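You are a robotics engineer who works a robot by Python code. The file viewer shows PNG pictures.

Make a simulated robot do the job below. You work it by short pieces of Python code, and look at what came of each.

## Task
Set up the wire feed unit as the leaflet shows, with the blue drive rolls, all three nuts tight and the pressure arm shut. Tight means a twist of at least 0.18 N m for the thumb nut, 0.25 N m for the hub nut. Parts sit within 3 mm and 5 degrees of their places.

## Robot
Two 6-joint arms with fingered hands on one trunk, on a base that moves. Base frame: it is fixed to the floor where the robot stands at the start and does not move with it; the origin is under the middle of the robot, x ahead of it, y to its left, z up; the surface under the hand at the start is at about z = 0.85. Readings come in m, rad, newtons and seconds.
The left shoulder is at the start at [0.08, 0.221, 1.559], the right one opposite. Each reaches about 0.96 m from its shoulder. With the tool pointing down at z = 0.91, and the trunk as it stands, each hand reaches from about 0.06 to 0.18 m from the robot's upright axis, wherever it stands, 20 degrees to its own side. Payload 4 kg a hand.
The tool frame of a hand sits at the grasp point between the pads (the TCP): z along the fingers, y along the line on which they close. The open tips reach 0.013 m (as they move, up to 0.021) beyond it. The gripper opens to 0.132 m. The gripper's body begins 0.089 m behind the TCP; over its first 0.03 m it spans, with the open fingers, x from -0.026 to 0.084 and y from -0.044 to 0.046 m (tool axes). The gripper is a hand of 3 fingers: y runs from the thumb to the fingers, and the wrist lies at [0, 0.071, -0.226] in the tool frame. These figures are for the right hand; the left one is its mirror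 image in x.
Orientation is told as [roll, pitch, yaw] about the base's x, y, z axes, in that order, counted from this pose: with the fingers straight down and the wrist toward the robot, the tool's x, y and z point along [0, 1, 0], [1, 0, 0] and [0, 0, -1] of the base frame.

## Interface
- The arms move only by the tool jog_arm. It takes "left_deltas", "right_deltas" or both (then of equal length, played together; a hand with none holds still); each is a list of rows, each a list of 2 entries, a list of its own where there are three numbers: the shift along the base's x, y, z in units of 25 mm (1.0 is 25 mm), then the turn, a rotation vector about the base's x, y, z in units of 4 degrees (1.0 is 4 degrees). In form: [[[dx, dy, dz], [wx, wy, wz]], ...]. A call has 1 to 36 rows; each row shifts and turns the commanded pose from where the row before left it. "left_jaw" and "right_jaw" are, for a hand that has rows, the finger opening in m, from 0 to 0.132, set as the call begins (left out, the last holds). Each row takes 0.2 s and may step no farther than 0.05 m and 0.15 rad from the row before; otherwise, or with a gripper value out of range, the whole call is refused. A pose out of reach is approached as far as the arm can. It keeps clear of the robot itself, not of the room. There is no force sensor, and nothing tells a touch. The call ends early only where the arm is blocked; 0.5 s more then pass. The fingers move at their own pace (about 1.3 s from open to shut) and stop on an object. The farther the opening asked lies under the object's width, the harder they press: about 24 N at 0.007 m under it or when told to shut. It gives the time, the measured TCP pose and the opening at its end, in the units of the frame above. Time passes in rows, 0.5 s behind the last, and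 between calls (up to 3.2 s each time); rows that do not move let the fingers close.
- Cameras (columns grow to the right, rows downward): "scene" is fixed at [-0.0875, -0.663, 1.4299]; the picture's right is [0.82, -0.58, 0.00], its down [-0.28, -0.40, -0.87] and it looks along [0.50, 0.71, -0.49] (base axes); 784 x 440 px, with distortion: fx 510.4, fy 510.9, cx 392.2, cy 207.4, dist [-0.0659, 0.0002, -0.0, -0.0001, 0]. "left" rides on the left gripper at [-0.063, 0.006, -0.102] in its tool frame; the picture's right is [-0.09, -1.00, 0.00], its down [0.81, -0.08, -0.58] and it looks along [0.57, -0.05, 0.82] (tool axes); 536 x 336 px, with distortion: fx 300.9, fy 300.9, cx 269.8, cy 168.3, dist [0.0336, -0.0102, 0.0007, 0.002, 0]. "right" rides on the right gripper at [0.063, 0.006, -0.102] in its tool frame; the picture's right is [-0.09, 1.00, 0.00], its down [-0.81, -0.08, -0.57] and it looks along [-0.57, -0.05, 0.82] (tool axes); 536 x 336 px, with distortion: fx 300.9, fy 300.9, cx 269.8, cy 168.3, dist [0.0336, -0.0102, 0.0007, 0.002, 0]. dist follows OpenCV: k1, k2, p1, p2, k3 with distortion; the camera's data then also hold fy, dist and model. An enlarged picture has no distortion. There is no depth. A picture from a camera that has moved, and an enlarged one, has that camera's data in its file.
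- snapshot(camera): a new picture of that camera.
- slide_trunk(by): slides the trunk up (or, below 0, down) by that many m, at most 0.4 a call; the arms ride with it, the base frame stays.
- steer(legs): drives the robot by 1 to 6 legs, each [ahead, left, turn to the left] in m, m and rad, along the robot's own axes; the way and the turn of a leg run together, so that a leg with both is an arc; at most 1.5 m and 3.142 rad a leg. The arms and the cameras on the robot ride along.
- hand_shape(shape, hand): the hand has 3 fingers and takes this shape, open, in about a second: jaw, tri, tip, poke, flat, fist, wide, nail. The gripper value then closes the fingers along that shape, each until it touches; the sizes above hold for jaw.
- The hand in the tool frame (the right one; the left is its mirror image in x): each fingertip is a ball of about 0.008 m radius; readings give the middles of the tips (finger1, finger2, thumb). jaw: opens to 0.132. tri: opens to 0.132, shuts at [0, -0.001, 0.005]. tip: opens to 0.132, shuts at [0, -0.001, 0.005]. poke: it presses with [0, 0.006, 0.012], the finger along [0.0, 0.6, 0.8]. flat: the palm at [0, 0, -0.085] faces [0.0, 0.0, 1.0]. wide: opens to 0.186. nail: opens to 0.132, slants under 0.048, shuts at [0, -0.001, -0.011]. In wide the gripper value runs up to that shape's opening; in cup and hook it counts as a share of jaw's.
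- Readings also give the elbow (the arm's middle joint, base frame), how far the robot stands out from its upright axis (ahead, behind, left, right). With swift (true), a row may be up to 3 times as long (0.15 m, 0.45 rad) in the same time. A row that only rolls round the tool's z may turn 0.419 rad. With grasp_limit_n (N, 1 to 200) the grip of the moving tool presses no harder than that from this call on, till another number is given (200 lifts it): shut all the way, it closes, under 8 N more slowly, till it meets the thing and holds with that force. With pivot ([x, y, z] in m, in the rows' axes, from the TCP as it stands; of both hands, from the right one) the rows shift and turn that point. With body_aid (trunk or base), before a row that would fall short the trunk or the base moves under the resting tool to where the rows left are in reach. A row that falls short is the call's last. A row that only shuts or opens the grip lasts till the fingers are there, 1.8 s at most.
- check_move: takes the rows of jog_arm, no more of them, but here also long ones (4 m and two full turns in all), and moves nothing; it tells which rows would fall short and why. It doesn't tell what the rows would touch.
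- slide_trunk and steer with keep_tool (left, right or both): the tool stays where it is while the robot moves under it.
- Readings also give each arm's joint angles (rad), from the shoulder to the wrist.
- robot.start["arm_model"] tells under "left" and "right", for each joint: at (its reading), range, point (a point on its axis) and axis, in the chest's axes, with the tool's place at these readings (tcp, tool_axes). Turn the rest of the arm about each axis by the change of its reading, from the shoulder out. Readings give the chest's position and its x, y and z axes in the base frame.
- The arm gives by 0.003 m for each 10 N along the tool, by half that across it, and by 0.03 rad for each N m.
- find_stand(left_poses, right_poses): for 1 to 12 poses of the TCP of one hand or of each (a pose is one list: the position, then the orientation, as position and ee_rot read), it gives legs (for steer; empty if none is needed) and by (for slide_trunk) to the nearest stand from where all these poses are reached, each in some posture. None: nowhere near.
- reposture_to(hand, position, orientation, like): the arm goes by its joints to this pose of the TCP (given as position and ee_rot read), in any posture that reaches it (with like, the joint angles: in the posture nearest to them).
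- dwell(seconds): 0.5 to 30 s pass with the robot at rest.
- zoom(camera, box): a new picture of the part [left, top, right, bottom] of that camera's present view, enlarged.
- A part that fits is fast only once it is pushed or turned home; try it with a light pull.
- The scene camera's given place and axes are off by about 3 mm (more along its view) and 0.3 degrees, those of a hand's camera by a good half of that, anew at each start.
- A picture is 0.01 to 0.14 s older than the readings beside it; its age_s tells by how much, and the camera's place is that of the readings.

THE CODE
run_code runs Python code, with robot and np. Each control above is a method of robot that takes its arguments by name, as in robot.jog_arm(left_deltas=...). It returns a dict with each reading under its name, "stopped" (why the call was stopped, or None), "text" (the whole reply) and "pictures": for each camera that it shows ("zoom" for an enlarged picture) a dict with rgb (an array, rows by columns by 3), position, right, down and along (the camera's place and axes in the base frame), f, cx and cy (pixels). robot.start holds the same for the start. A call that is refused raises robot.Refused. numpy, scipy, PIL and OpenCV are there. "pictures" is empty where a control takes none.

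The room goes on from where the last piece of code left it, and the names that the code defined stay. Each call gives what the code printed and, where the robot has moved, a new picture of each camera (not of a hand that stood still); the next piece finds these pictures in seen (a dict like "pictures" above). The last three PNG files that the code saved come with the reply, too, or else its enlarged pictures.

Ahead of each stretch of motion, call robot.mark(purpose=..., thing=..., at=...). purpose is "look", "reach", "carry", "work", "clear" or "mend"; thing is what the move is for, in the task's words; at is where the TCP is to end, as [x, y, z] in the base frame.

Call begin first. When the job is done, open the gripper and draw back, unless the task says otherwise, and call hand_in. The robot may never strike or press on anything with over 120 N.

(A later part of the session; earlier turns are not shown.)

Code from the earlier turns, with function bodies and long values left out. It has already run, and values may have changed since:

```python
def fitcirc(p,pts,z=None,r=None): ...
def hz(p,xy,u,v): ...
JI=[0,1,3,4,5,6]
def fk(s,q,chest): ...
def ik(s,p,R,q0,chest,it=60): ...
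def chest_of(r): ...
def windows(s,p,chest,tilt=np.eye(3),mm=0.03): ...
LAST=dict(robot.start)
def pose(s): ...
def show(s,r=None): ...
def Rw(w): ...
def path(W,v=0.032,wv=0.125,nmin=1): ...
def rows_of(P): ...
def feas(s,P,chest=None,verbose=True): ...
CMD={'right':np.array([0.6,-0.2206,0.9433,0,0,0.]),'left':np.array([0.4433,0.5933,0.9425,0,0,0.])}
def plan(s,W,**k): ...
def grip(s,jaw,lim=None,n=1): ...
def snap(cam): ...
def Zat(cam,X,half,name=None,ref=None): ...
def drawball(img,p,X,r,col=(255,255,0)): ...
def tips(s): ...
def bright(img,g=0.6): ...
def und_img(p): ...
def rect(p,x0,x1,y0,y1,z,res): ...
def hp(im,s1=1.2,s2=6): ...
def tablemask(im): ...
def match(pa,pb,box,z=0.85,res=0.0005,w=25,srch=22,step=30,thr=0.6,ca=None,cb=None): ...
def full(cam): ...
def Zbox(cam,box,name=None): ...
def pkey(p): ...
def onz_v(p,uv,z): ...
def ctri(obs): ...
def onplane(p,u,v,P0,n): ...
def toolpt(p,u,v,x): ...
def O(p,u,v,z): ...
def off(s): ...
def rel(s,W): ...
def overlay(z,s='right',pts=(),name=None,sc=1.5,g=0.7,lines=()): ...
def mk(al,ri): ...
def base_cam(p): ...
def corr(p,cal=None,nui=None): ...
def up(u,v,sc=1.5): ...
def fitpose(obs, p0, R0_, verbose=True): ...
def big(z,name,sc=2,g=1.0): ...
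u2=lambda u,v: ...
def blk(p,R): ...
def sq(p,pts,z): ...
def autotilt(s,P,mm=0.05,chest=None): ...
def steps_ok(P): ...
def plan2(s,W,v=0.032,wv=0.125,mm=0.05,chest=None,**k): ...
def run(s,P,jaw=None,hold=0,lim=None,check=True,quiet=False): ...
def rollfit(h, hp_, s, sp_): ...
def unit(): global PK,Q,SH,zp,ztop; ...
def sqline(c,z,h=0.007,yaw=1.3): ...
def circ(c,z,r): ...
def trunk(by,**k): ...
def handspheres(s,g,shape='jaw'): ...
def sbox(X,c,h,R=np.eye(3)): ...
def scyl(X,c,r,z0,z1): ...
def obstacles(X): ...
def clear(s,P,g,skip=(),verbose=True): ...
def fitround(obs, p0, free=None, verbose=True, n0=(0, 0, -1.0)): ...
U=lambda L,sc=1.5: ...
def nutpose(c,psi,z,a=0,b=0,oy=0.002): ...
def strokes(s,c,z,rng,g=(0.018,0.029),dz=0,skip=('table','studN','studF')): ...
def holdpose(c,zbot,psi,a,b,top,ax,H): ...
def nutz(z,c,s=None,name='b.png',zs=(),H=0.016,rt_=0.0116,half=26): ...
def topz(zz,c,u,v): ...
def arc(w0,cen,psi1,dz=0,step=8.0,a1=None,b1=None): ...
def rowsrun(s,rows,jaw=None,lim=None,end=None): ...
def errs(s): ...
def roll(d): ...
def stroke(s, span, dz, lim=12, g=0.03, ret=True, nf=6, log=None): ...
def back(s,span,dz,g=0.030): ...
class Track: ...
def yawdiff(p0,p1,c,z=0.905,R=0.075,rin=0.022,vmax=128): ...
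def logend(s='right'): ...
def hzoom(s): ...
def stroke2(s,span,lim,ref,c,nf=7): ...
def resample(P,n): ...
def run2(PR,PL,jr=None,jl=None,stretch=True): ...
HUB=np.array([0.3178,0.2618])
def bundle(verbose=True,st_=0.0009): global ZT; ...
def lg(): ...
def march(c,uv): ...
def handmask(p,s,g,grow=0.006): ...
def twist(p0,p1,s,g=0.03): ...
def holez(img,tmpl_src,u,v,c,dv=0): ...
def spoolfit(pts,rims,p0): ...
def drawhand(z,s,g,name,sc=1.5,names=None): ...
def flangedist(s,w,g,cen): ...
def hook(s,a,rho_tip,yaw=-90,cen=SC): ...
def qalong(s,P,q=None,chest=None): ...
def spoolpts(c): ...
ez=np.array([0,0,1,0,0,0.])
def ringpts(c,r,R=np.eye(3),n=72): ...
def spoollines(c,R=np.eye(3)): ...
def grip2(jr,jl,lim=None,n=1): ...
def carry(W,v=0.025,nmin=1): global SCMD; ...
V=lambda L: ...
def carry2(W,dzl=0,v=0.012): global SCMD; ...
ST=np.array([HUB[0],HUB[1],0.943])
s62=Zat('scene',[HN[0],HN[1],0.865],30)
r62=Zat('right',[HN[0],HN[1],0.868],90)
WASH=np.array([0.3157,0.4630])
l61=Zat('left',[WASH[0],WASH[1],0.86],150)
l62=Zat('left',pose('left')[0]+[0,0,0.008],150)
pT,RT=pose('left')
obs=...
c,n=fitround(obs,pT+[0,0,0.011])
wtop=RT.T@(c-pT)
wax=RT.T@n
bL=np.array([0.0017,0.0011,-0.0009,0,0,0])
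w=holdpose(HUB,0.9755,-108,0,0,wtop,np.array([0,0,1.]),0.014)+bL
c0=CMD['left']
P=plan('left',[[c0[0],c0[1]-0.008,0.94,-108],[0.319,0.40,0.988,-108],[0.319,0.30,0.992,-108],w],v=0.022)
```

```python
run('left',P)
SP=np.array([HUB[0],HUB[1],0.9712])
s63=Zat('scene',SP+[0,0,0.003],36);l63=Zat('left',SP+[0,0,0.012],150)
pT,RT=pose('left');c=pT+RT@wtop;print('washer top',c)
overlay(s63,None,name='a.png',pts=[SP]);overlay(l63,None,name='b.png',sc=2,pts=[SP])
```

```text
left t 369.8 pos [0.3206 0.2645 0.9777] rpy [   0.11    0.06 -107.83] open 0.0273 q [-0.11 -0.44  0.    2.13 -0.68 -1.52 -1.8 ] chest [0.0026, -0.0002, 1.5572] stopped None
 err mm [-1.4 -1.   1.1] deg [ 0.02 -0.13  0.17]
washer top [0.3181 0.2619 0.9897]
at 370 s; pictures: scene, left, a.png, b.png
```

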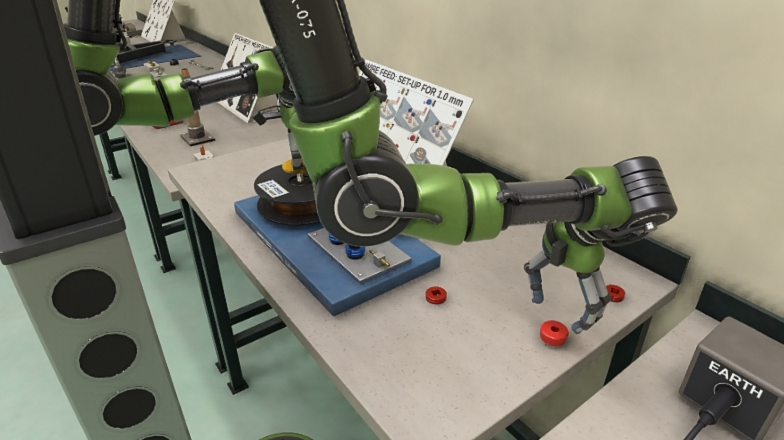

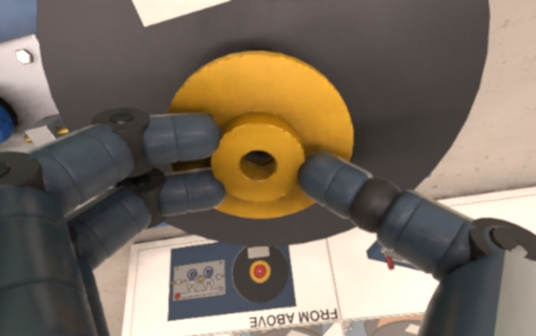

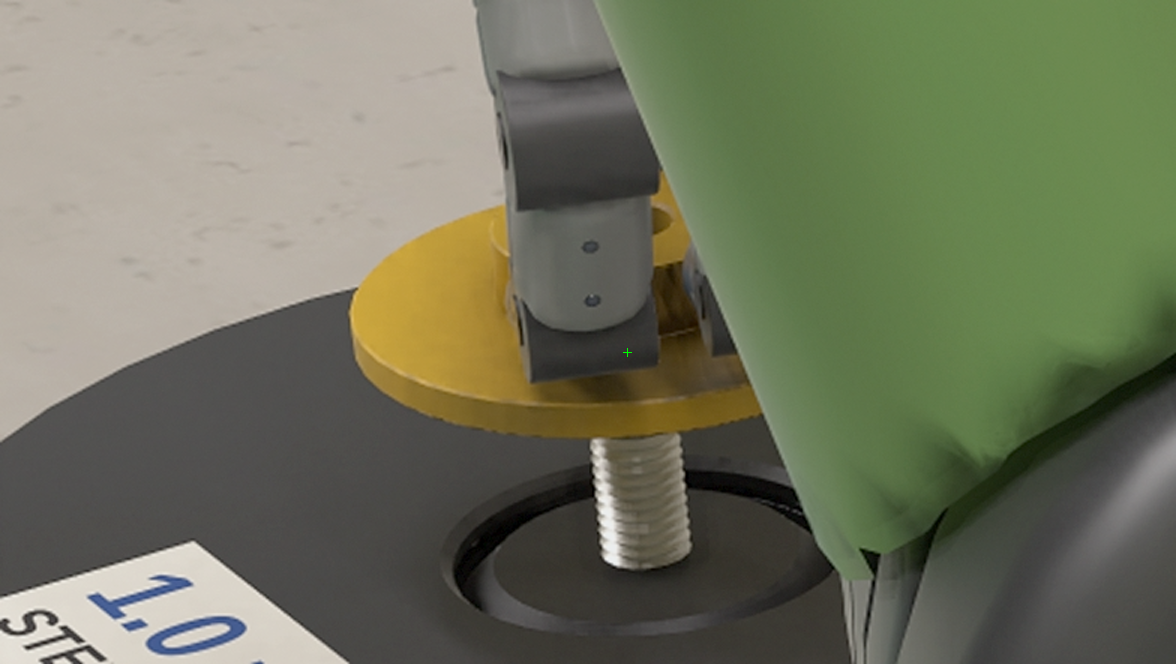

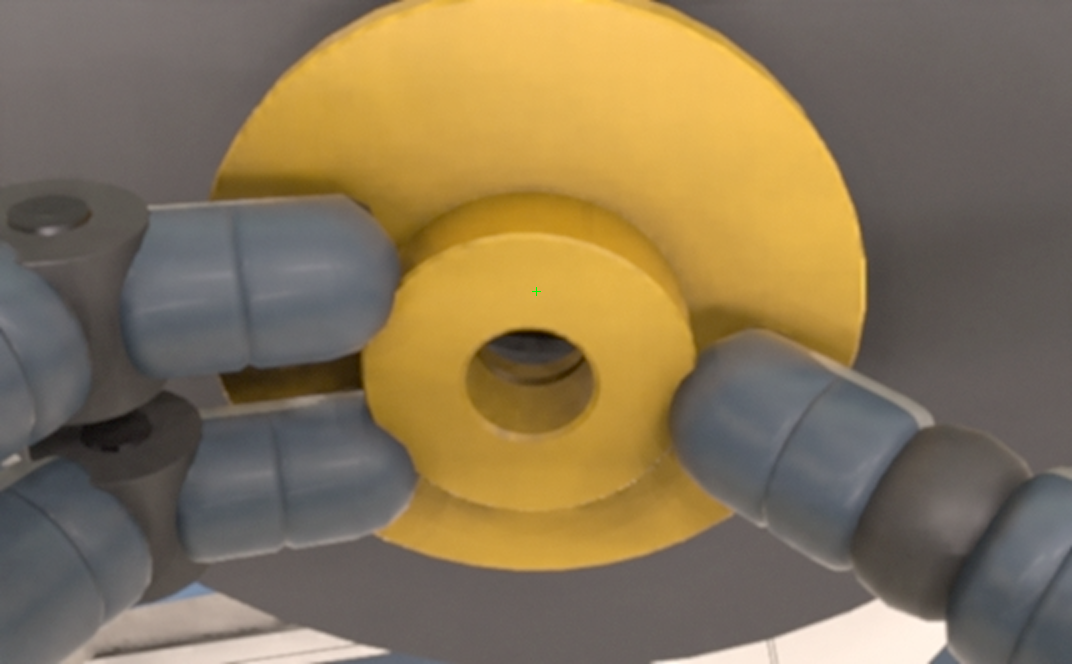

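```python
lf63=full('left')
oS=[(s63,U([(503,206),(440,228),(380,266),(351,312),(365,350),(410,380),(490,401),(580,405),(680,399),(748,386)]),0.036,0.010),
    (s63,U([(365,378),(410,409),(490,431),(580,437),(680,431),(760,413)]),0.036,0.014)]
oL=[(l63,U([(214,192),(240,130),(285,72),(760,72),(825,155),(862,260),(858,355),(730,516),(640,557),(540,570),(440,560),(385,540)],2),0.036,0.010),
    (l63,U([(402,278),(460,243),(530,232),(600,244),(660,283),(692,335),(665,455),(610,497),(535,511),(470,502),(425,478),(364,380)],2),0.0169,0)]
c1,n1=fitround(oL,c);c2,n2=fitround(oS+oL,c)
print('scene only',fitcirc(corr(s63),oS[0][1],c1[2]-0.010))
print('stud foot in scene',O(s63,*up(646,547),0.9418),'hub top',fitcirc(corr(s63),U([(494,575),(520,530),(600,499),(700,490),(780,505),(790,575),(720,612),(620,622),(530,608)]),0.9418))
overlay(lf63,None,name='b.png',sc=2,lines=spoollines(ST)[:1])
overlay(s63,None,name='a.png',pts=[SP,np.r_[HUB[:2],0.9418]],lines=[circ(HUB,0.9418,0.005),circ(HUB,0.9418,0.02),circ(HUB,c1[2]-0.010,0.036),circ(HUB,c1[2]-0.014,0.036)])
```

```text
top [0.3181 0.2617 0.9895] axis deg [ 0.4 -0.7] +- [0.1 0.1] rms 0.22 max 0.45
top [0.3183 0.2617 0.9896] axis deg [-0.2 -0.7] +- [0. 0.] rms 0.33 max 0.89
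scene only (array([0.3181, 0.2622, 0.035 ]), np.float64(0.0006960054519093775))
stud foot in scene [0.3184 0.2635 0.9418] hub top (array([0.3179, 0.2607, 0.0204]), np.float64(0.0008345715353890171))
at 370 s; pictures: b.png, a.png
```

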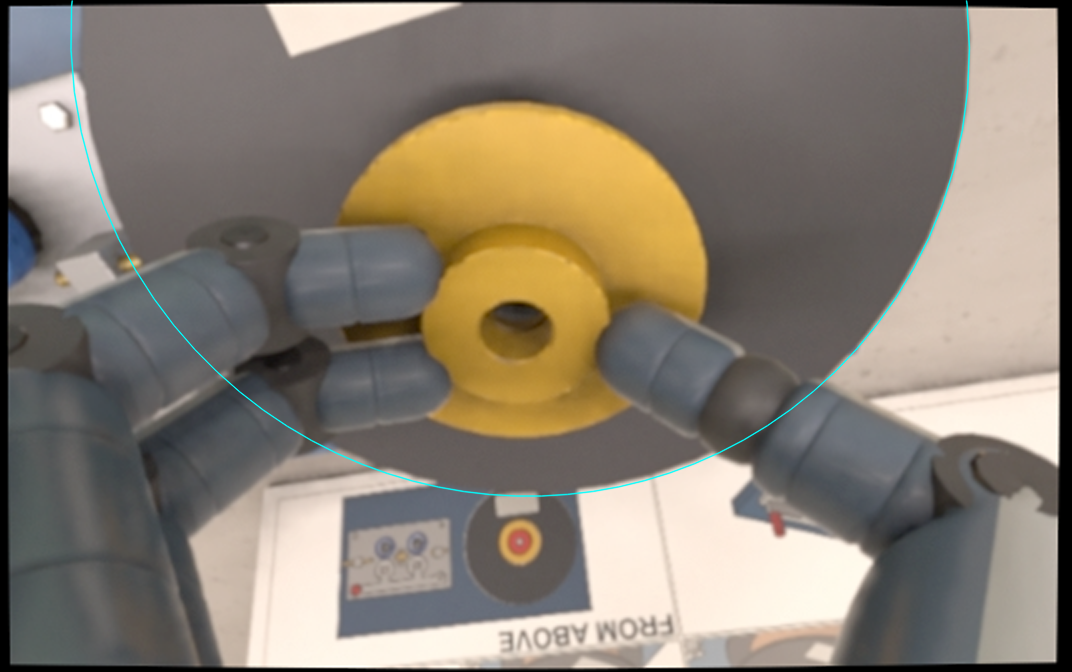

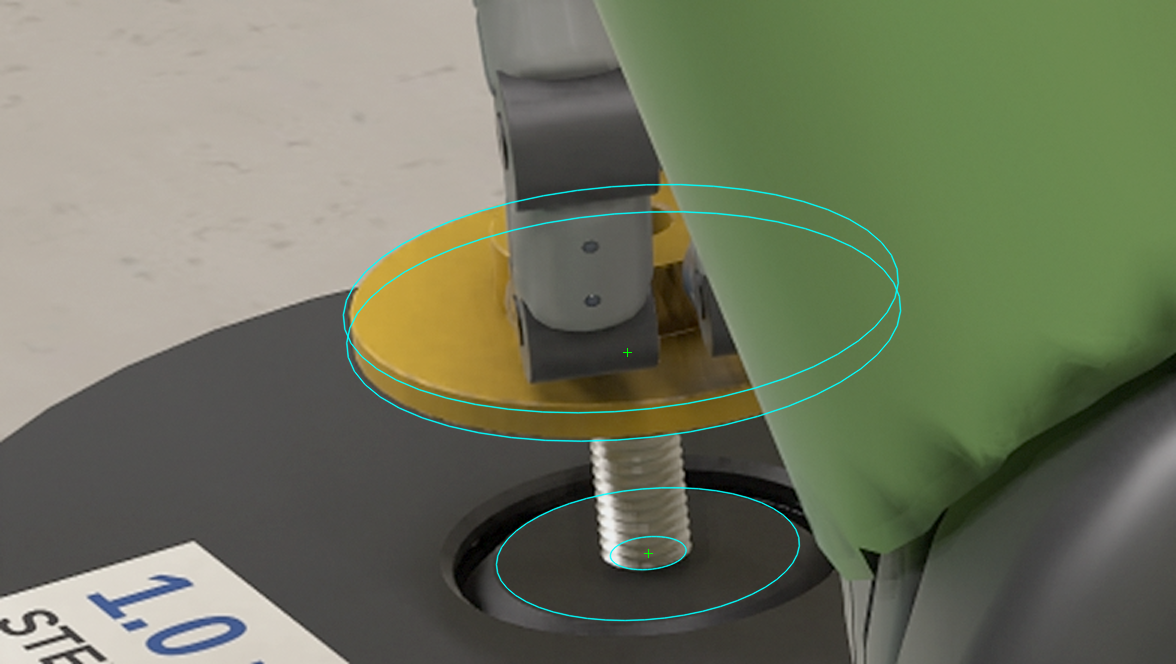

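```python
w0=CMD['left'].copy();d=np.array([-0.0006,0.0004,0,0,0,0])
P=np.array([w0]+[w0+d-ez*k for k in (0.002,0.005,0.008,0.012,0.018,0.024,0.029,0.0322)])
run('left',P);print(LAST['left_fingertips'])
s64=Zat('scene',ST+[0,0,0.012],36);l64=Zat('left',ST+[0,0,0.014],150)
overlay(s64,None,name='a.png',lines=[circ(HUB,0.947,0.0356),circ(HUB,0.943,0.0356)]);overlay(l64,None,name='b.png',sc=2,pts=[SP])
```

```text
left t 371.8 pos [0.32   0.2637 0.9461] rpy [   0.11    0.06 -107.83] open 0.0274 q [-0.1  -0.44  0.    2.03 -0.69 -1.45 -1.74] chest [0.0027, 0.0002, 1.5572] stopped None
 err mm [-1.4 -2.2  1.7] deg [ 0.02 -0.13  0.17]
[[-0.0115, 0.024, -0.011], [0.0119, 0.0222, -0.0114], [-0.0007, -0.0194, -0.0134]]
at 372 s; pictures: scene, left, a.png, b.png
```

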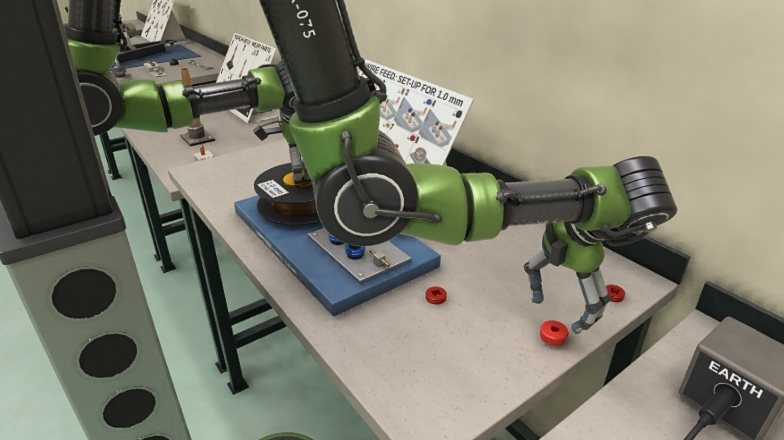

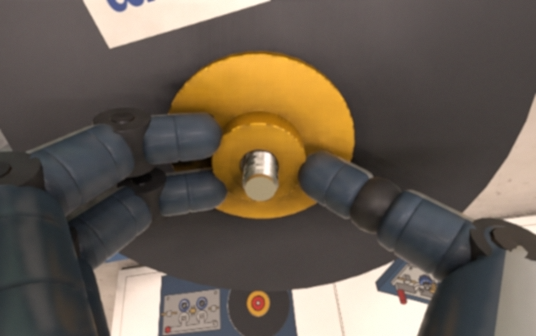

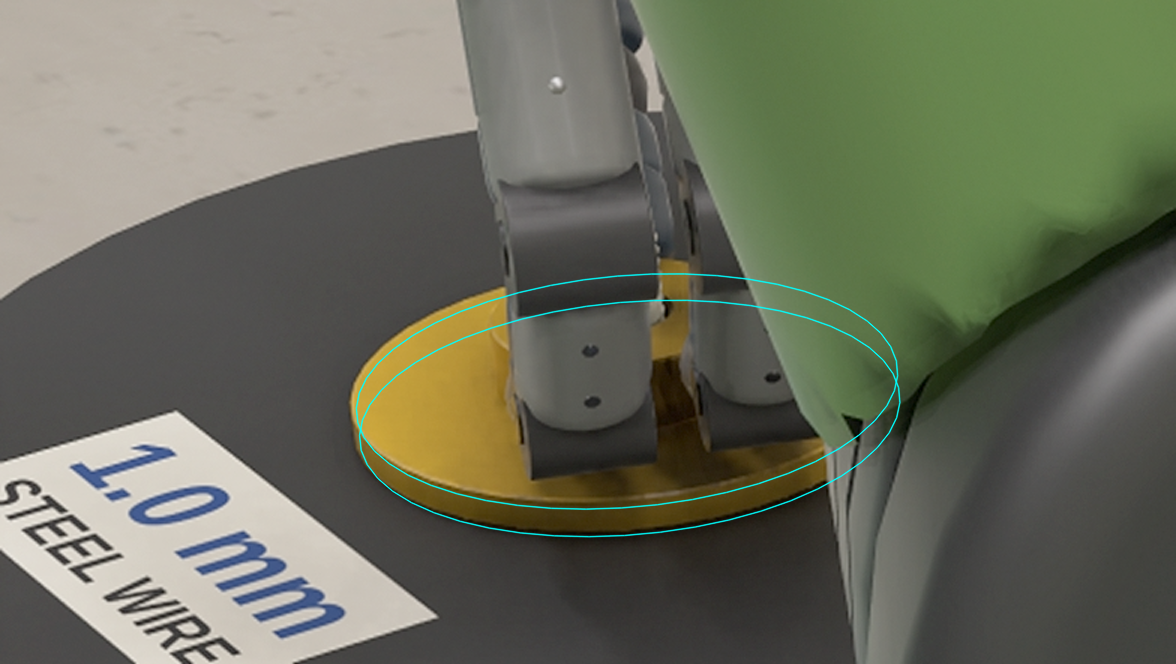

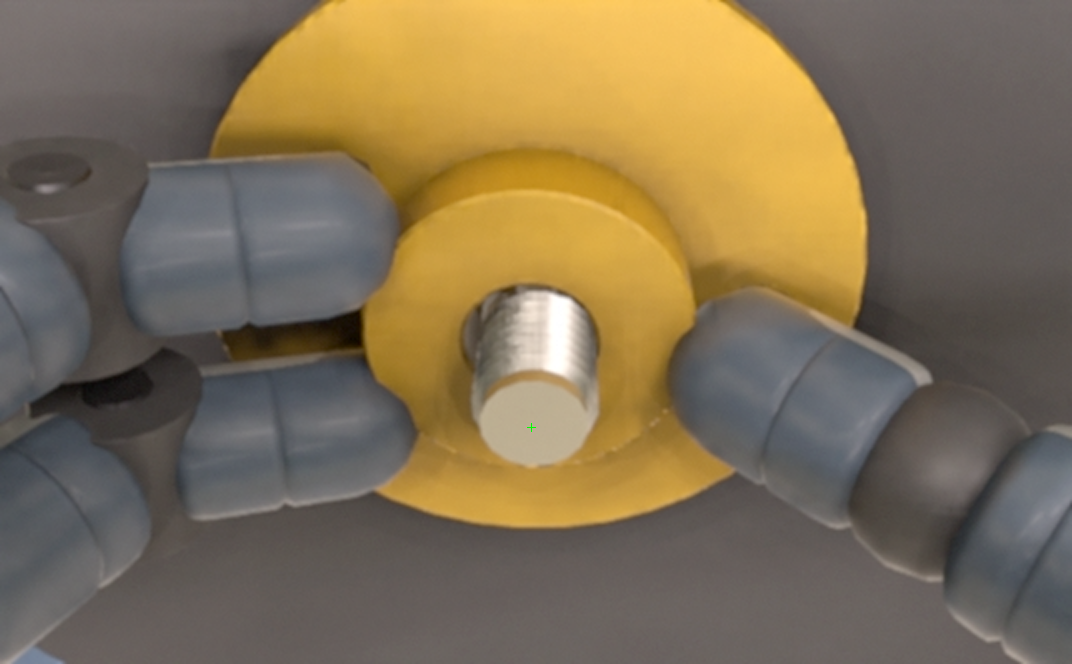

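```python
def camview(s,w,X):
    R=Rw(w);sg=-1 if s=='left' else 1
    p=np.array(w[:3])+R@[0.063*sg,0.006,-0.102]
    ri=np.array([-0.09,1.0*sg,0]);dn=np.array([-0.81*sg,-0.08,-0.57]);al=np.array([-0.57*sg,-0.05,0.82])
    d=R.T@(np.array(X)-p);return round(269.8+300.9*(d@ri)/(d@al)),round(168.3+300.9*(d@dn)/(d@al)),round(float(np.linalg.norm(d)),3)
for w in ([0.30,0.44,0.985,-100,-40,0],[0.28,0.43,0.99,-100,-40,0],[0.28,0.43,0.99,-105,-45,0],[0.30,0.43,0.99,-110,-45,0],[0.30,0.43,0.99,-108,-35,0]):
    print(w,camview('left',w,SP),qalong('left',path([CMD['left'],w]))[1][-3:])
# hub nut
topR=U([(300,360),(312,285),(350,215),(420,165),(520,142),(620,160),(695,215),(740,290),(750,370),(735,445),(312,430)],2)
topS=U([(560,76),(460,91),(390,135),(352,200),(380,275),(460,350),(570,398),(690,414),(800,390),(862,335),(873,270),(820,180),(700,105)])
holeR=U([(446,368),(468,316),(524,293),(580,315),(602,368),(580,420),(524,441),(468,420)],2)
holeS=U([(533,230),(555,192),(600,182),(670,202),(709,255),(690,290),(640,300),(575,281)])
for z in (0.872,0.874,0.876,0.878): print(z,fitcirc(corr(r62),topR,z),fitcirc(corr(s62),topS,z),fitcirc(corr(r62),holeR,z)[0],fitcirc(corr(s62),holeS,z)[0])
```

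```text
[0.3, 0.44, 0.985, -100, -40, 0] (111, 110, 0.276) [0.35, 0.29, 0.27]
[0.28, 0.43, 0.99, -100, -40, 0] (130, 134, 0.274) [0.34, 0.28, 0.25]
[0.28, 0.43, 0.99, -105, -45, 0] (152, 147, 0.28) [0.3, 0.23, 0.2]
[0.3, 0.43, 0.99, -110, -45, 0] (152, 141, 0.276) [0.29, 0.23, 0.2]
[0.3, 0.43, 0.99, -108, -35, 0] (116, 144, 0.268) [0.36, 0.29, 0.26]
0.872 (array([ 0.4661, -0.318 ,  0.0201]), np.float64(0.00028431632232312973)) (array([ 0.4659, -0.318 ,  0.0202]), np.float64(0.0006805145119119782)) [ 0.4662 -0.3179  0.007 ] [ 0.4665 -0.3182  0.007 ]
0.874 (array([ 0.4669, -0.318 ,  0.0199]), np.float64(0.00028046471444504936)) (array([ 0.4639, -0.3192,  0.0201]), np.float64(0.0006780772856480564)) [ 0.4671 -0.3179  0.0069] [ 0.4645 -0.3194  0.0069]
0.876 (array([ 0.4678, -0.318 ,  0.0196]), np.float64(0.0002766131065771553)) (array([ 0.4619, -0.3204,  0.02  ]), np.float64(0.0006756400593980506)) [ 0.4679 -0.3179  0.0068] [ 0.4625 -0.3207  0.0069]
0.878 (array([ 0.4687, -0.318 ,  0.0193]), np.float64(0.0002727614987004211)) (array([ 0.4599, -0.3217,  0.0199]), np.float64(0.0006732028331298649)) [ 0.4688 -0.3179  0.0067] [ 0.4605 -0.3219  0.0069]
at 372 s; pictures: none, as the robot has not moved
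```

```python
HN=np.array([0.4661,-0.3180]);ch=chest_of(LAST)
for p in ([0.45,-0.27,0.93],[0.42,-0.15,0.97],[0.39,-0.03,0.99],[0.36,0.09,1.0],[0.335,0.19,1.005],[0.318,0.262,1.005],[0.318,0.262,0.995],[0.318,0.262,0.978]):
    print(p,windows('right',p,ch))
for w in ([0.33,0.44,0.985,-100,-42,0],[0.34,0.44,0.985,-103,-42,0],[0.34,0.45,0.99,-105,-44,0]):
    print(w,camview('left',w,SP+[0,0,0.012]),qalong('left',path([CMD['left'],w]))[1][-3:])
print('nut side lower edge z',hz(corr(s62),HN+0.0215*np.array([-0.85,-0.52]),*up(600,568)))
```

```text
[0.45, -0.27, 0.93] [[-180, -70], [60, 165]]
[0.42, -0.15, 0.97] [[-160, -65], [90, 185]]
[0.39, -0.03, 0.99] [[-140, -50], [110, 200]]
[0.36, 0.09, 1.0] [[-120, -30], [125, 220]]
[0.335, 0.19, 1.005] [[-110, -15], [130, 230]]
[0.318, 0.262, 1.005] [[-105, 0], [125, 235]]
[0.318, 0.262, 0.995] [[-105, 5], [120, 235]]
[0.318, 0.262, 0.978] [[-105, 15], [110, 235]]
[0.33, 0.44, 0.985, -100, -42, 0] (91, 73, 0.268) [0.34, 0.28, 0.26]
[0.34, 0.44, 0.985, -103, -42, 0] (90, 72, 0.268) [0.34, 0.29, 0.27]
[0.34, 0.45, 0.99, -105, -44, 0] (104, 78, 0.283) [0.31, 0.26, 0.24]
nut side lower edge z [ 0.4499 -0.3325  0.8565]
at 372 s; pictures: none, as the robot has not moved
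```

```python
for dz in (0,0.029):
    c2=(ch[0]+[0,0,dz],ch[1])
    for z in (0.976,0.982,0.988,0.995):
        q=np.array([-0.83,-0.06,0,1.6,0.6,-1.0,2.3]);ms=[];qs=[]
        for y in range(-100,231,15):
            q,e,m=ik('right',np.array([HUB[0],HUB[1],z]),Rw([0,0,0,y]),q,c2);ms.append(round(float(m),2));qs.append(q[JI])
        print(dz,z,ms)
print(np.round(qs,2))
```

```text
0 0.976 [0.24, 0.57, 0.77, 0.63, 0.48, 0.34, 0.21, 0.11, 0.03, -0.02, -0.05, -0.05, -0.04, -0.01, 0.04, 0.13, 0.23, 0.36, 0.51, 0.64, 0.66, 0.51, 0.18]
0 0.982 [0.24, 0.56, 0.76, 0.61, 0.47, 0.33, 0.2, 0.09, 0.01, -0.05, -0.07, -0.08, -0.07, -0.04, 0.02, 0.11, 0.22, 0.35, 0.49, 0.64, 0.66, 0.51, 0.18]
0 0.988 [0.23, 0.55, 0.74, 0.6, 0.45, 0.31, 0.18, 0.07, -0.01, -0.07, -0.1, -0.11, -0.1, -0.06, 0.0, 0.09, 0.2, 0.34, 0.48, 0.63, 0.66, 0.5, 0.18]
0 0.995 [0.23, 0.54, 0.73, 0.58, 0.44, 0.3, 0.17, 0.05, -0.03, -0.09, -0.13, -0.14, -0.12, -0.09, -0.02, 0.07, 0.19, 0.32, 0.46, 0.61, 0.66, 0.49, 0.17]
0.029 0.976 [0.27, 0.61, 0.85, 0.7, 0.55, 0.41, 0.3, 0.2, 0.14, 0.13, 0.16, 0.16, 0.15, 0.13, 0.15, 0.22, 0.31, 0.44, 0.58, 0.64, 0.66, 0.55, 0.21]
0.029 0.982 [0.26, 0.6, 0.83, 0.68, 0.54, 0.4, 0.28, 0.18, 0.12, 0.09, 0.09, 0.1, 0.09, 0.09, 0.13, 0.2, 0.3, 0.42, 0.56, 0.64, 0.66, 0.54, 0.2]
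0.029 0.988 [0.26, 0.59, 0.81, 0.67, 0.52, 0.38, 0.26, 0.16, 0.09, 0.06, 0.05, 0.05, 0.05, 0.06, 0.1, 0.18, 0.28, 0.41, 0.55, 0.64, 0.66, 0.54, 0.2]
0.029 0.995 [0.25, 0.58, 0.8, 0.65, 0.51, 0.37, 0.24, 0.14, 0.07, 0.02, 0.0, 0.0, 0.01, 0.03, 0.08, 0.16, 0.26, 0.39, 0.53, 0.64, 0.66, 0.53, 0.19]
[[-1.07  0.25  1.4   0.25 -0.99  2.75]
 [-1.03  0.27  1.37  0.44 -1.08  2.42]
 [-1.01  0.31  1.31  0.58 -1.21  2.14]
 [-0.99  0.36  1.24  0.66 -1.35  1.89]
 [-0.98  0.41  1.16  0.7  -1.5   1.65]
 [-0.98  0.48  1.06  0.69 -1.64  1.43]
 [-0.99  0.54  0.95  0.65 -1.77  1.2 ]
 [-1.01  0.61  0.84  0.56 -1.87  0.97]
 [-1.03  0.67  0.73  0.45 -1.94  0.73]
 [-1.05  0.72  0.63  0.31 -1.99  0.48]
 [-1.08  0.76  0.55  0.15 -2.    0.23]
 [-1.11  0.78  0.53 -0.01 -2.01 -0.02]
 [-1.14  0.76  0.56 -0.18 -2.   -0.27]
 [-1.17  0.72  0.65 -0.33 -1.98 -0.52]
 [-1.2   0.66  0.75 -0.47 -1.93 -0.77]
 [-1.22  0.59  0.86 -0.58 -1.85 -1.01]
 [-1.23  0.53  0.97 -0.66 -1.75 -1.25]
 [-1.24  0.46  1.08 -0.69 -1.62 -1.47]
 [-1.24  0.4   1.17 -0.69 -1.48 -1.69]
 [-1.23  0.35  1.26 -0.65 -1.33 -1.93]
 [-1.21  0.3   1.32 -0.55 -1.19 -2.18]
 [-1.18  0.27  1.37 -0.41 -1.06 -2.48]
 [-1.15  0.24  1.4  -0.21 -0.98 -2.81]]
at 372 s; pictures: none, as the robot has not moved
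```

```python
c0=CMD['left'].copy();PK=np.array([0.20,0.51,0.985,-66,-42,0])
PL=plan('left',[c0+ez*0.02,c0+ez*0.045+[-0.002,0.01,0,0,0,0],[0.28,0.37,1.005,-95,-16,0],PK],v=0.028)
feas('left',PL);clear('left',PL[2:],0.05);print(camview('left',PK+ez*0.029,SP+[0,0,0.012]));print(PL[:6].round(3))
w=rel('right',[nutpose(HN,-85,0.869,oy=0.0012)])[0];print(w,errs('right'))
PR=plan('right',[np.r_[w[:2],0.89,w[3:]],w],v=0.01);feas('right',PR);clear('right',PR,0.061)
c2=(ch[0]+[0,0,0.029],ch[1]);q,m=qalong('left',PL);print(fk('left',q,c2)[2].round(3))
```

```text
n 13 margins [0.55, 0.51, 0.42, 0.39, 0.36, 0.37, 0.39, 0.43, 0.38, 0.33, 0.3, 0.27, 0.25, 0.25] q_end [ 1.36  0.02  0.    1.71  0.02 -1.76 -2.51]
 clear: [('hub', 10.5, 1, 'f-nail'), ('spool', 27.2, 0, 'f+nail'), ('slab', 89.2, 0, 'f+nail'), ('table', 99.4, 11, 'thnail'), ('tube', 119.1, 0, 'f-nail')]
(75, 27, 0.363)
[[   0.321    0.266    0.944 -108.       0.       0.   ]
 [   0.321    0.266    0.958 -108.       0.       0.   ]
 [   0.32     0.273    0.986 -108.       0.       0.   ]
 [   0.315    0.289    0.995 -107.15    -1.118    0.   ]
 [   0.306    0.313    1.    -104.016   -5.164    0.   ]
 [   0.293    0.342    1.004  -99.671  -10.583    0.   ]]
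[  0.4668  -0.3177   0.8684 -85.       0.       0.    ] (array([-0.8,  0.9,  0.6]), array([-0.  , -0.  ,  0.26]))
n 7 margins [0.16, 0.17, 0.19, 0.21, 0.23, 0.26, 0.27, 0.28] q_end [ 0.4   0.16  0.    1.22  0.61 -1.73  1.08]
 clear: [('table', 3.9, 7, 'f+nail'), ('slab', 193.2, 7, 'thmid'), ('plate', 212.7, 7, 'thmid'), ('upstand', 217.6, 7, 'cam'), ('tube', 229.7, 7, 'thmid')]
[[0.078 0.219 1.69 ]
 [0.078 0.219 1.587]
 [0.088 0.264 1.213]
 [0.112 0.375 1.192]
 [0.16  0.6   1.229]
 [0.161 0.598 1.159]]
at 372 s; pictures: none, as the robot has not moved
```

```python
PK=np.array([0.20,0.51,0.972,-73,-46,0])
PL=plan('left',[c0+ez*0.02,c0+ez*0.045+[-0.002,0.01,0,0,0,0],[0.28,0.37,1.0,-97,-17,0],PK],v=0.028)
feas('left',PL);clear('left',PL[2:],0.05);print(camview('left',PK+ez*0.029,SP+[0,0,0.012]))
robot.mark(purpose='clear',thing='yellow washer',at=[float(x) for x in PK[:3]])
grip('left',0.046)
run('left',PL)
robot.mark(purpose='reach',thing='hub nut',at=[float(x) for x in w[:3]])
run('right',PR,jaw=0.058)
s65=Zat('scene',ST+[0,0,0.012],36);r65=Zat('right',np.r_[HN,0.868],130);s66=Zat('scene',np.r_[HN,0.868],45)
overlay(s65,None,name='a.png',lines=[circ(HUB,0.947,0.0356),circ(HUB,0.943,0.0356),circ(HUB,0.957,0.017)],pts=[SP]);overlay(r65,'right',name='b.png',sc=2);overlay(s66,'right',name='c.png')
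```

```text
n 13 margins [0.55, 0.51, 0.42, 0.39, 0.37, 0.38, 0.41, 0.43, 0.38, 0.34, 0.3, 0.27, 0.26, 0.25] q_end [ 1.35  0.07  0.    1.59  0.05 -1.75 -2.62]
 clear: [('hub', 9.1, 1, 'f-nail'), ('spool', 27.6, 0, 'f+nail'), ('table', 85.1, 11, 'thnail'), ('slab', 89.6, 0, 'f+nail'), ('tube', 119.3, 0, 'f-nail')]
(93, 63, 0.368)
left t 373.1 pos [0.32   0.2635 0.9458] rpy [   0.11    0.06 -107.83] open 0.0468 q [-0.1  -0.44  0.    2.03 -0.68 -1.45 -1.74] chest [0.0026, -0.0002, 1.5571] stopped None
 tips [[-0.0124, 0.0314, -0.0111], [0.0118, 0.0304, -0.0112], [-0.0006, -0.0336, -0.0127]]
left t 376.2 pos [0.1984 0.5097 0.9748] rpy [  0.06 -46.12 -72.77] open 0.046 q [ 1.36  0.06  0.    1.61  0.05 -1.76 -2.63] chest [0.0013, 0.001, 1.5579] stopped None
 err mm [-1.6 -0.3  2.8] deg [-0.11 -0.07  0.28]
right t 378.0 pos [ 0.4661 -0.3183  0.8697] rpy [  0.    -0.06 -84.74] open 0.0574 q [ 0.4   0.16  0.    1.24  0.61 -1.74  1.07] chest [0.0016, 0.0006, 1.5579] stopped None
 err mm [-0.7 -0.6  1.3] deg [-0.06 -0.01  0.26]
at 378 s; pictures: scene, right, left, a.png, b.png, c.png
```

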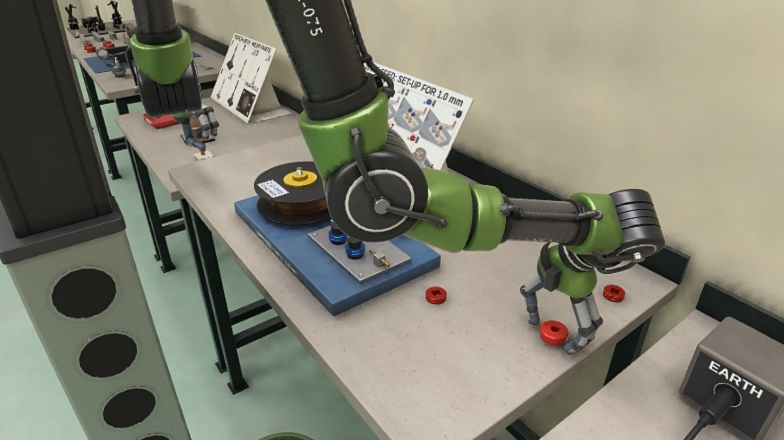

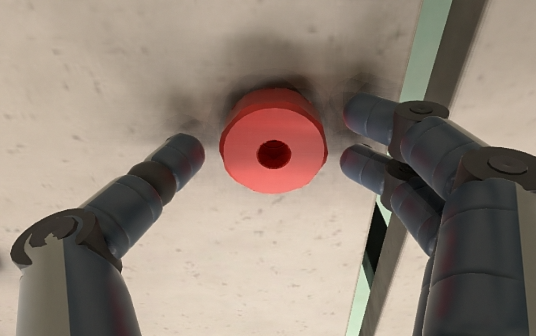

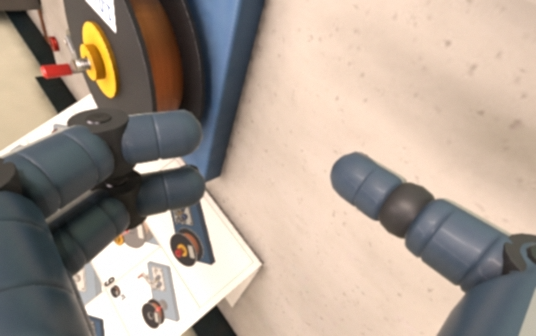

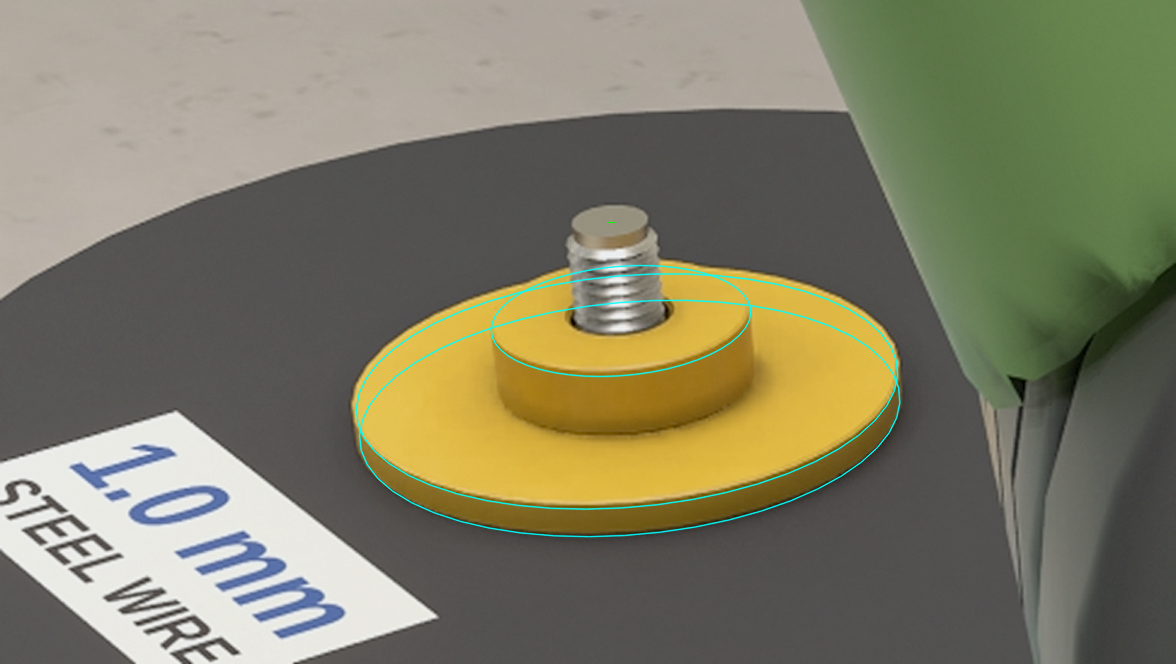

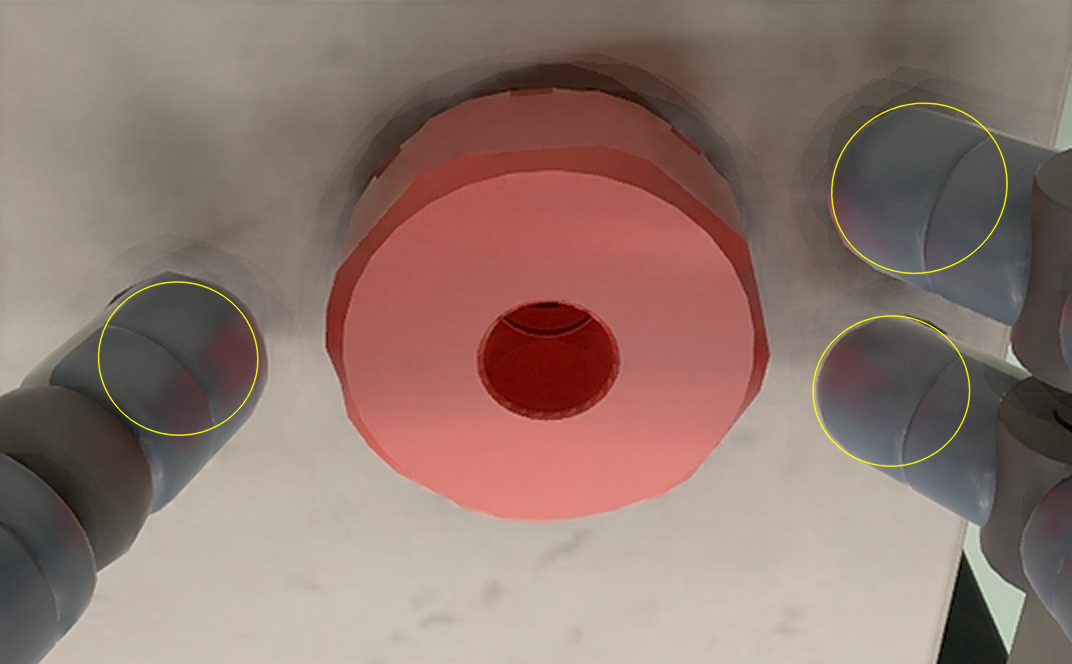

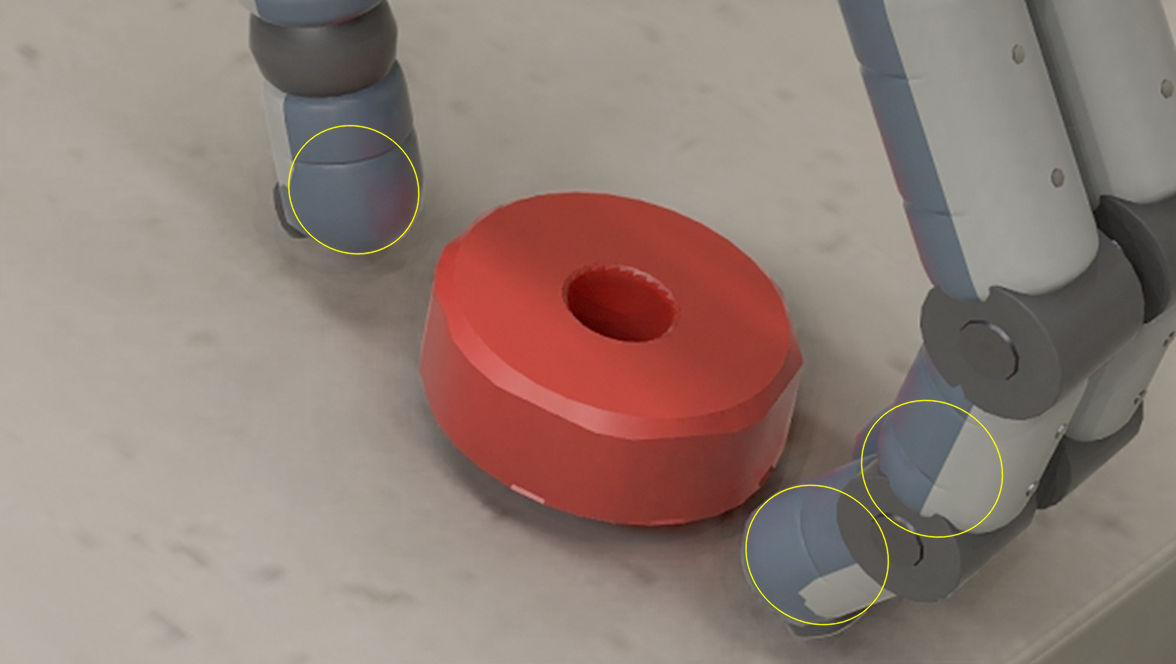

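```python
grip('right',0.0,7.9)
robot.mark(purpose='carry',thing='hub nut',at=[float(HUB[0]),float(HUB[1]),0.986])
trunk(0.029)
print(errs('right'),errs('left'),LAST['right_fingertips'])
pT,RT=pose('right')
r67=Zat('right',pT,130);s67=Zat('scene',pT,45)
overlay(r67,None,name='b.png',sc=2);overlay(s67,None,name='c.png')
```

```text
right t 379.4 pos [ 0.466  -0.3182  0.8694] rpy [  0.    -0.06 -84.74] open 0.0383 q [ 0.4   0.16  0.    1.24  0.61 -1.74  1.07] chest [0.0016, 0.0006, 1.5578] stopped None
 tips [[0.0117, 0.0276, 0.0051], [-0.0126, 0.0254, 0.0049], [0.0002, -0.0268, 0.0033]]
right t 380.6 pos [ 0.4674 -0.3177  0.8979] rpy [  0.    -0.06 -84.74] open 0.0378 q [ 0.4   0.16  0.    1.24  0.61 -1.74  1.07] chest [0.0025, 0.0007, 1.5872] stopped None
left t 380.6 pos [0.1987 0.5093 1.0019] rpy [  0.   -45.84 -72.71] open 0.046 q [ 1.36  0.06  0.    1.61  0.05 -1.76 -2.62] chest [0.0025, 0.0007, 1.5872] stopped None
(array([0.6, 0. , 0.5]), array([-0.06, -0.01,  0.26])) (array([-1.3, -0.7,  0.9]), array([0.16, 0.05, 0.29])) [[0.0117, 0.0276, 0.0051], [-0.0126, 0.0254, 0.0049], [-0.0001, -0.0273, 0.0038]]
at 381 s; pictures: scene, right, left, b.png, c.png
```

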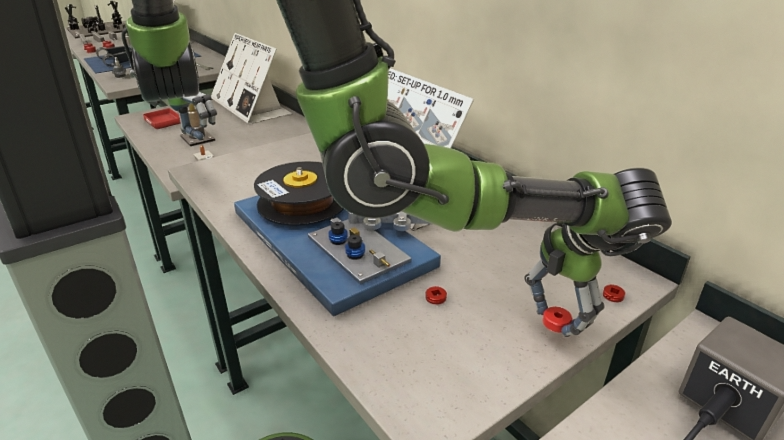

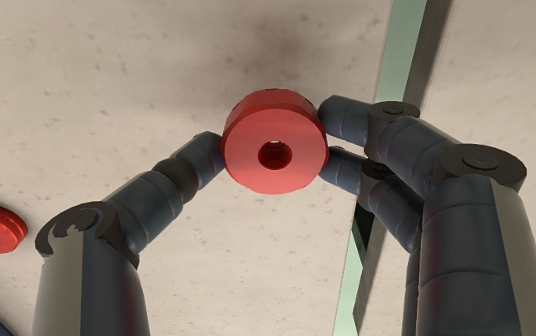

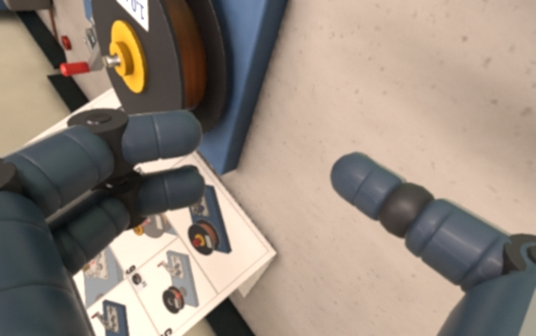

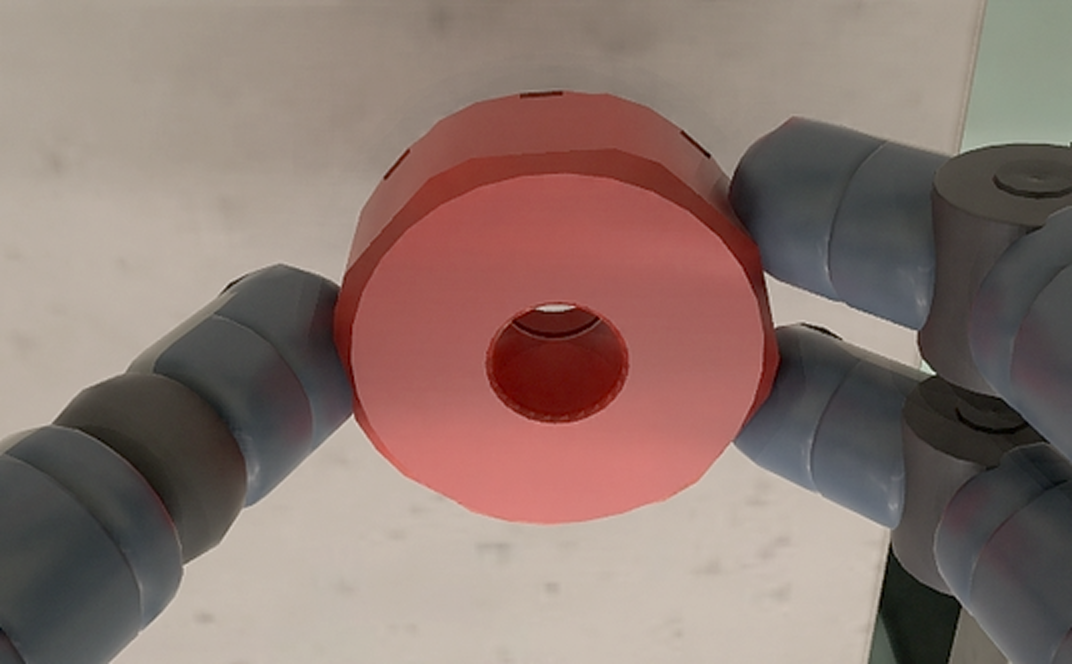

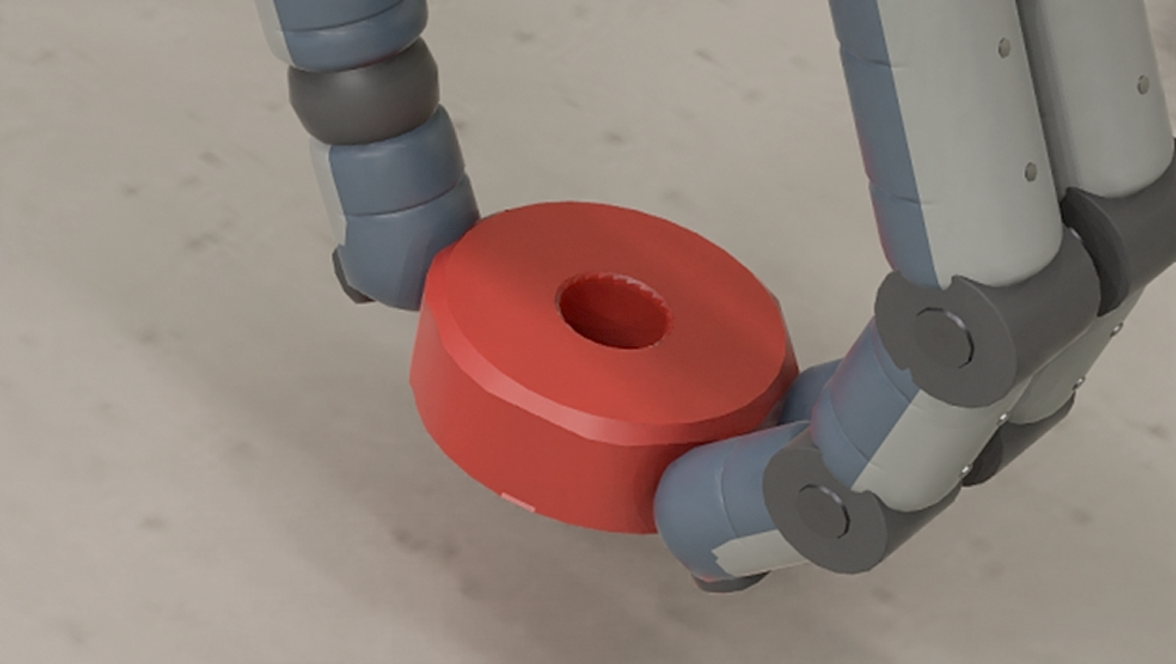

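```python
oR_=[(r67,U([(352,350),(368,280),(410,222),(480,185),(560,173),(640,188),(710,230),(752,290),(763,355),(748,420),(365,425)],2),0.020,0),
     (r67,U([(486,362),(505,320),(557,301),(610,320),(629,362),(609,405),(557,423),(506,405)],2),0.007,0)]
oS_=[(s67,U([(565,201),(495,213),(452,245),(439,292),(465,342),(530,392),(610,420),(680,423),(750,402),(783,362),(780,310),(735,255),(650,214)]),0.020,0),
     (s67,U([(555,305),(572,279),(605,271),(650,286),(671,318),(660,341),(625,349),(580,335)]),0.007,0)]
c,n=fitround(oR_,pT+[0,0,0.003]);c_,n_=fitround(oS_,pT+[0,0,0.003]);c2_,n2_=fitround(oR_+oS_,pT+[0,0,0.003])
ntop=RT.T@(c-pT);nax=RT.T@n2_;print('in tool',ntop,RT.T@(c2_-pT),nax)
HUB[:2]=[0.3176,0.2620];SP=np.array([HUB[0],HUB[1],0.9712])
bR=np.array([0.0008,0.0003,-0.0008,0,0,0])
a_=np.degrees(np.arcsin(nax[1]));b_=-np.degrees(np.arcsin(nax[0]));print(a_,b_)
w=holdpose(HUB,0.9745,15,0,0,ntop,nax,0.022)+bR;print(w)
c0=CMD['right']
P=plan('right',[[0.455,-0.28,0.935,-82],[0.42,-0.14,0.972,-70],[0.385,-0.01,0.985,-52],[0.35,0.12,0.998,-26],[0.325,0.225,1.004,4],w],v=0.034)
feas('right',P);clear('right',P,0.038);print(P[:,:4].round(3)[-8:])
print(robot.check_move(right_deltas=rows_of(P))['text'])
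```

```text
top [ 0.4679 -0.3188  0.9011] axis deg [-0.6 -0.3] +- [0.5 0.4] rms 0.16 max 0.45
top [ 0.4606 -0.3225  0.9067] axis deg [ 0.2 -0.6] +- [0.2 0.2] rms 0.17 max 0.49
top [ 0.4674 -0.3186  0.9004] axis deg [ 0.5 -0.1] +- [0.1 0.1] rms 0.28 max 0.73
in tool [ 0.0004  0.0011 -0.0032] [-0.0001  0.0009 -0.0025] [0.0084 0.0015 1.    ]
0.08675248868418962 -0.4806949369032632
[ 0.3174  0.2614  0.9925 15.      0.      0.    ]
n 22 margins [0.28, 0.25, 0.19, 0.17, 0.17, 0.17, 0.18, 0.19, 0.19, 0.2, 0.2, 0.2, 0.19, 0.17, 0.15, 0.13, 0.1, 0.08, 0.05, 0.04, 0.04, 0.07, 0.1] q_end [-1.02  0.65  0.    0.75  0.49 -1.91  0.8 ]
 clear: [('hub', 18.8, 22, 'th'), ('table', 32.9, 0, 'f+nail'), ('spool', 34.0, 22, 'f+nail'), ('block', 58.0, 12, 'thnail'), ('bracket', 60.6, 12, 'f+nail')]
[[  0.351   0.117   0.998 -26.677]
 [  0.344   0.143   1.    -20.05 ]
 [  0.338   0.168   1.002 -13.226]
 [  0.333   0.191   1.003  -6.302]
 [  0.328   0.214   1.004   0.626]
 [  0.322   0.237   1.002   7.479]
 [  0.319   0.254   0.996  12.607]
 [  0.317   0.261   0.993  15.   ]]
every row is in reach
right fingertips at the last pose, as now bent (base frame): [[0.34, 0.28, 0.988], [0.345, 0.256, 0.988], [0.291, 0.254, 0.989]]
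at 381 s; pictures: scene
```

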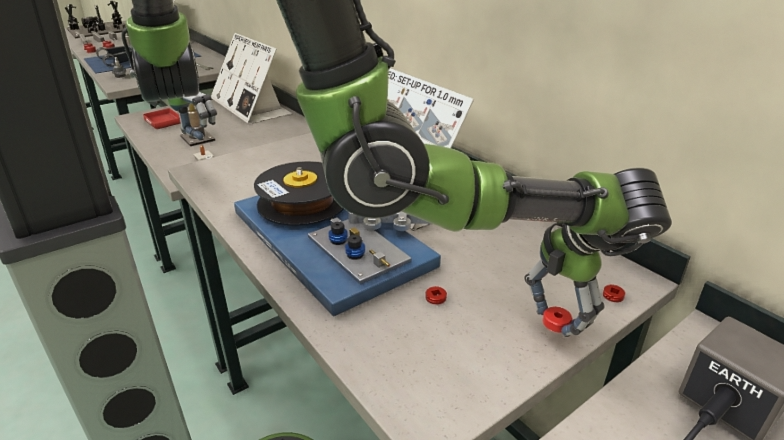

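```python
run('right',P)
pT,RT=pose('right');print('nut top',pT+RT@ntop)
l68=Zat('left',SP+[0,0,0.005],48);r68=Zat('right',pT,190);rf68=full('right');s68=Zat('scene',SP,40)
overlay(l68,None,name='a.png',sc=2,pts=[SP]);overlay(r68,None,name='b.png',sc=2,pts=[SP]);overlay(s68,None,name='c.png',pts=[SP])
```

```text
right t 386.1 pos [0.3159 0.2617 0.9919] rpy [-0.06 -0.17 15.01] open 0.0374 q [-1.02  0.62  0.    0.82  0.49 -1.93  0.82] chest [0.0027, 0.0037, 1.5862] stopped None
 err mm [-1.5  0.3 -0.6] deg [-0.01 -0.18  0.01]
nut top [0.3169 0.2624 0.9951]
at 386 s; pictures: scene, right, a.png, b.png, c.png
```

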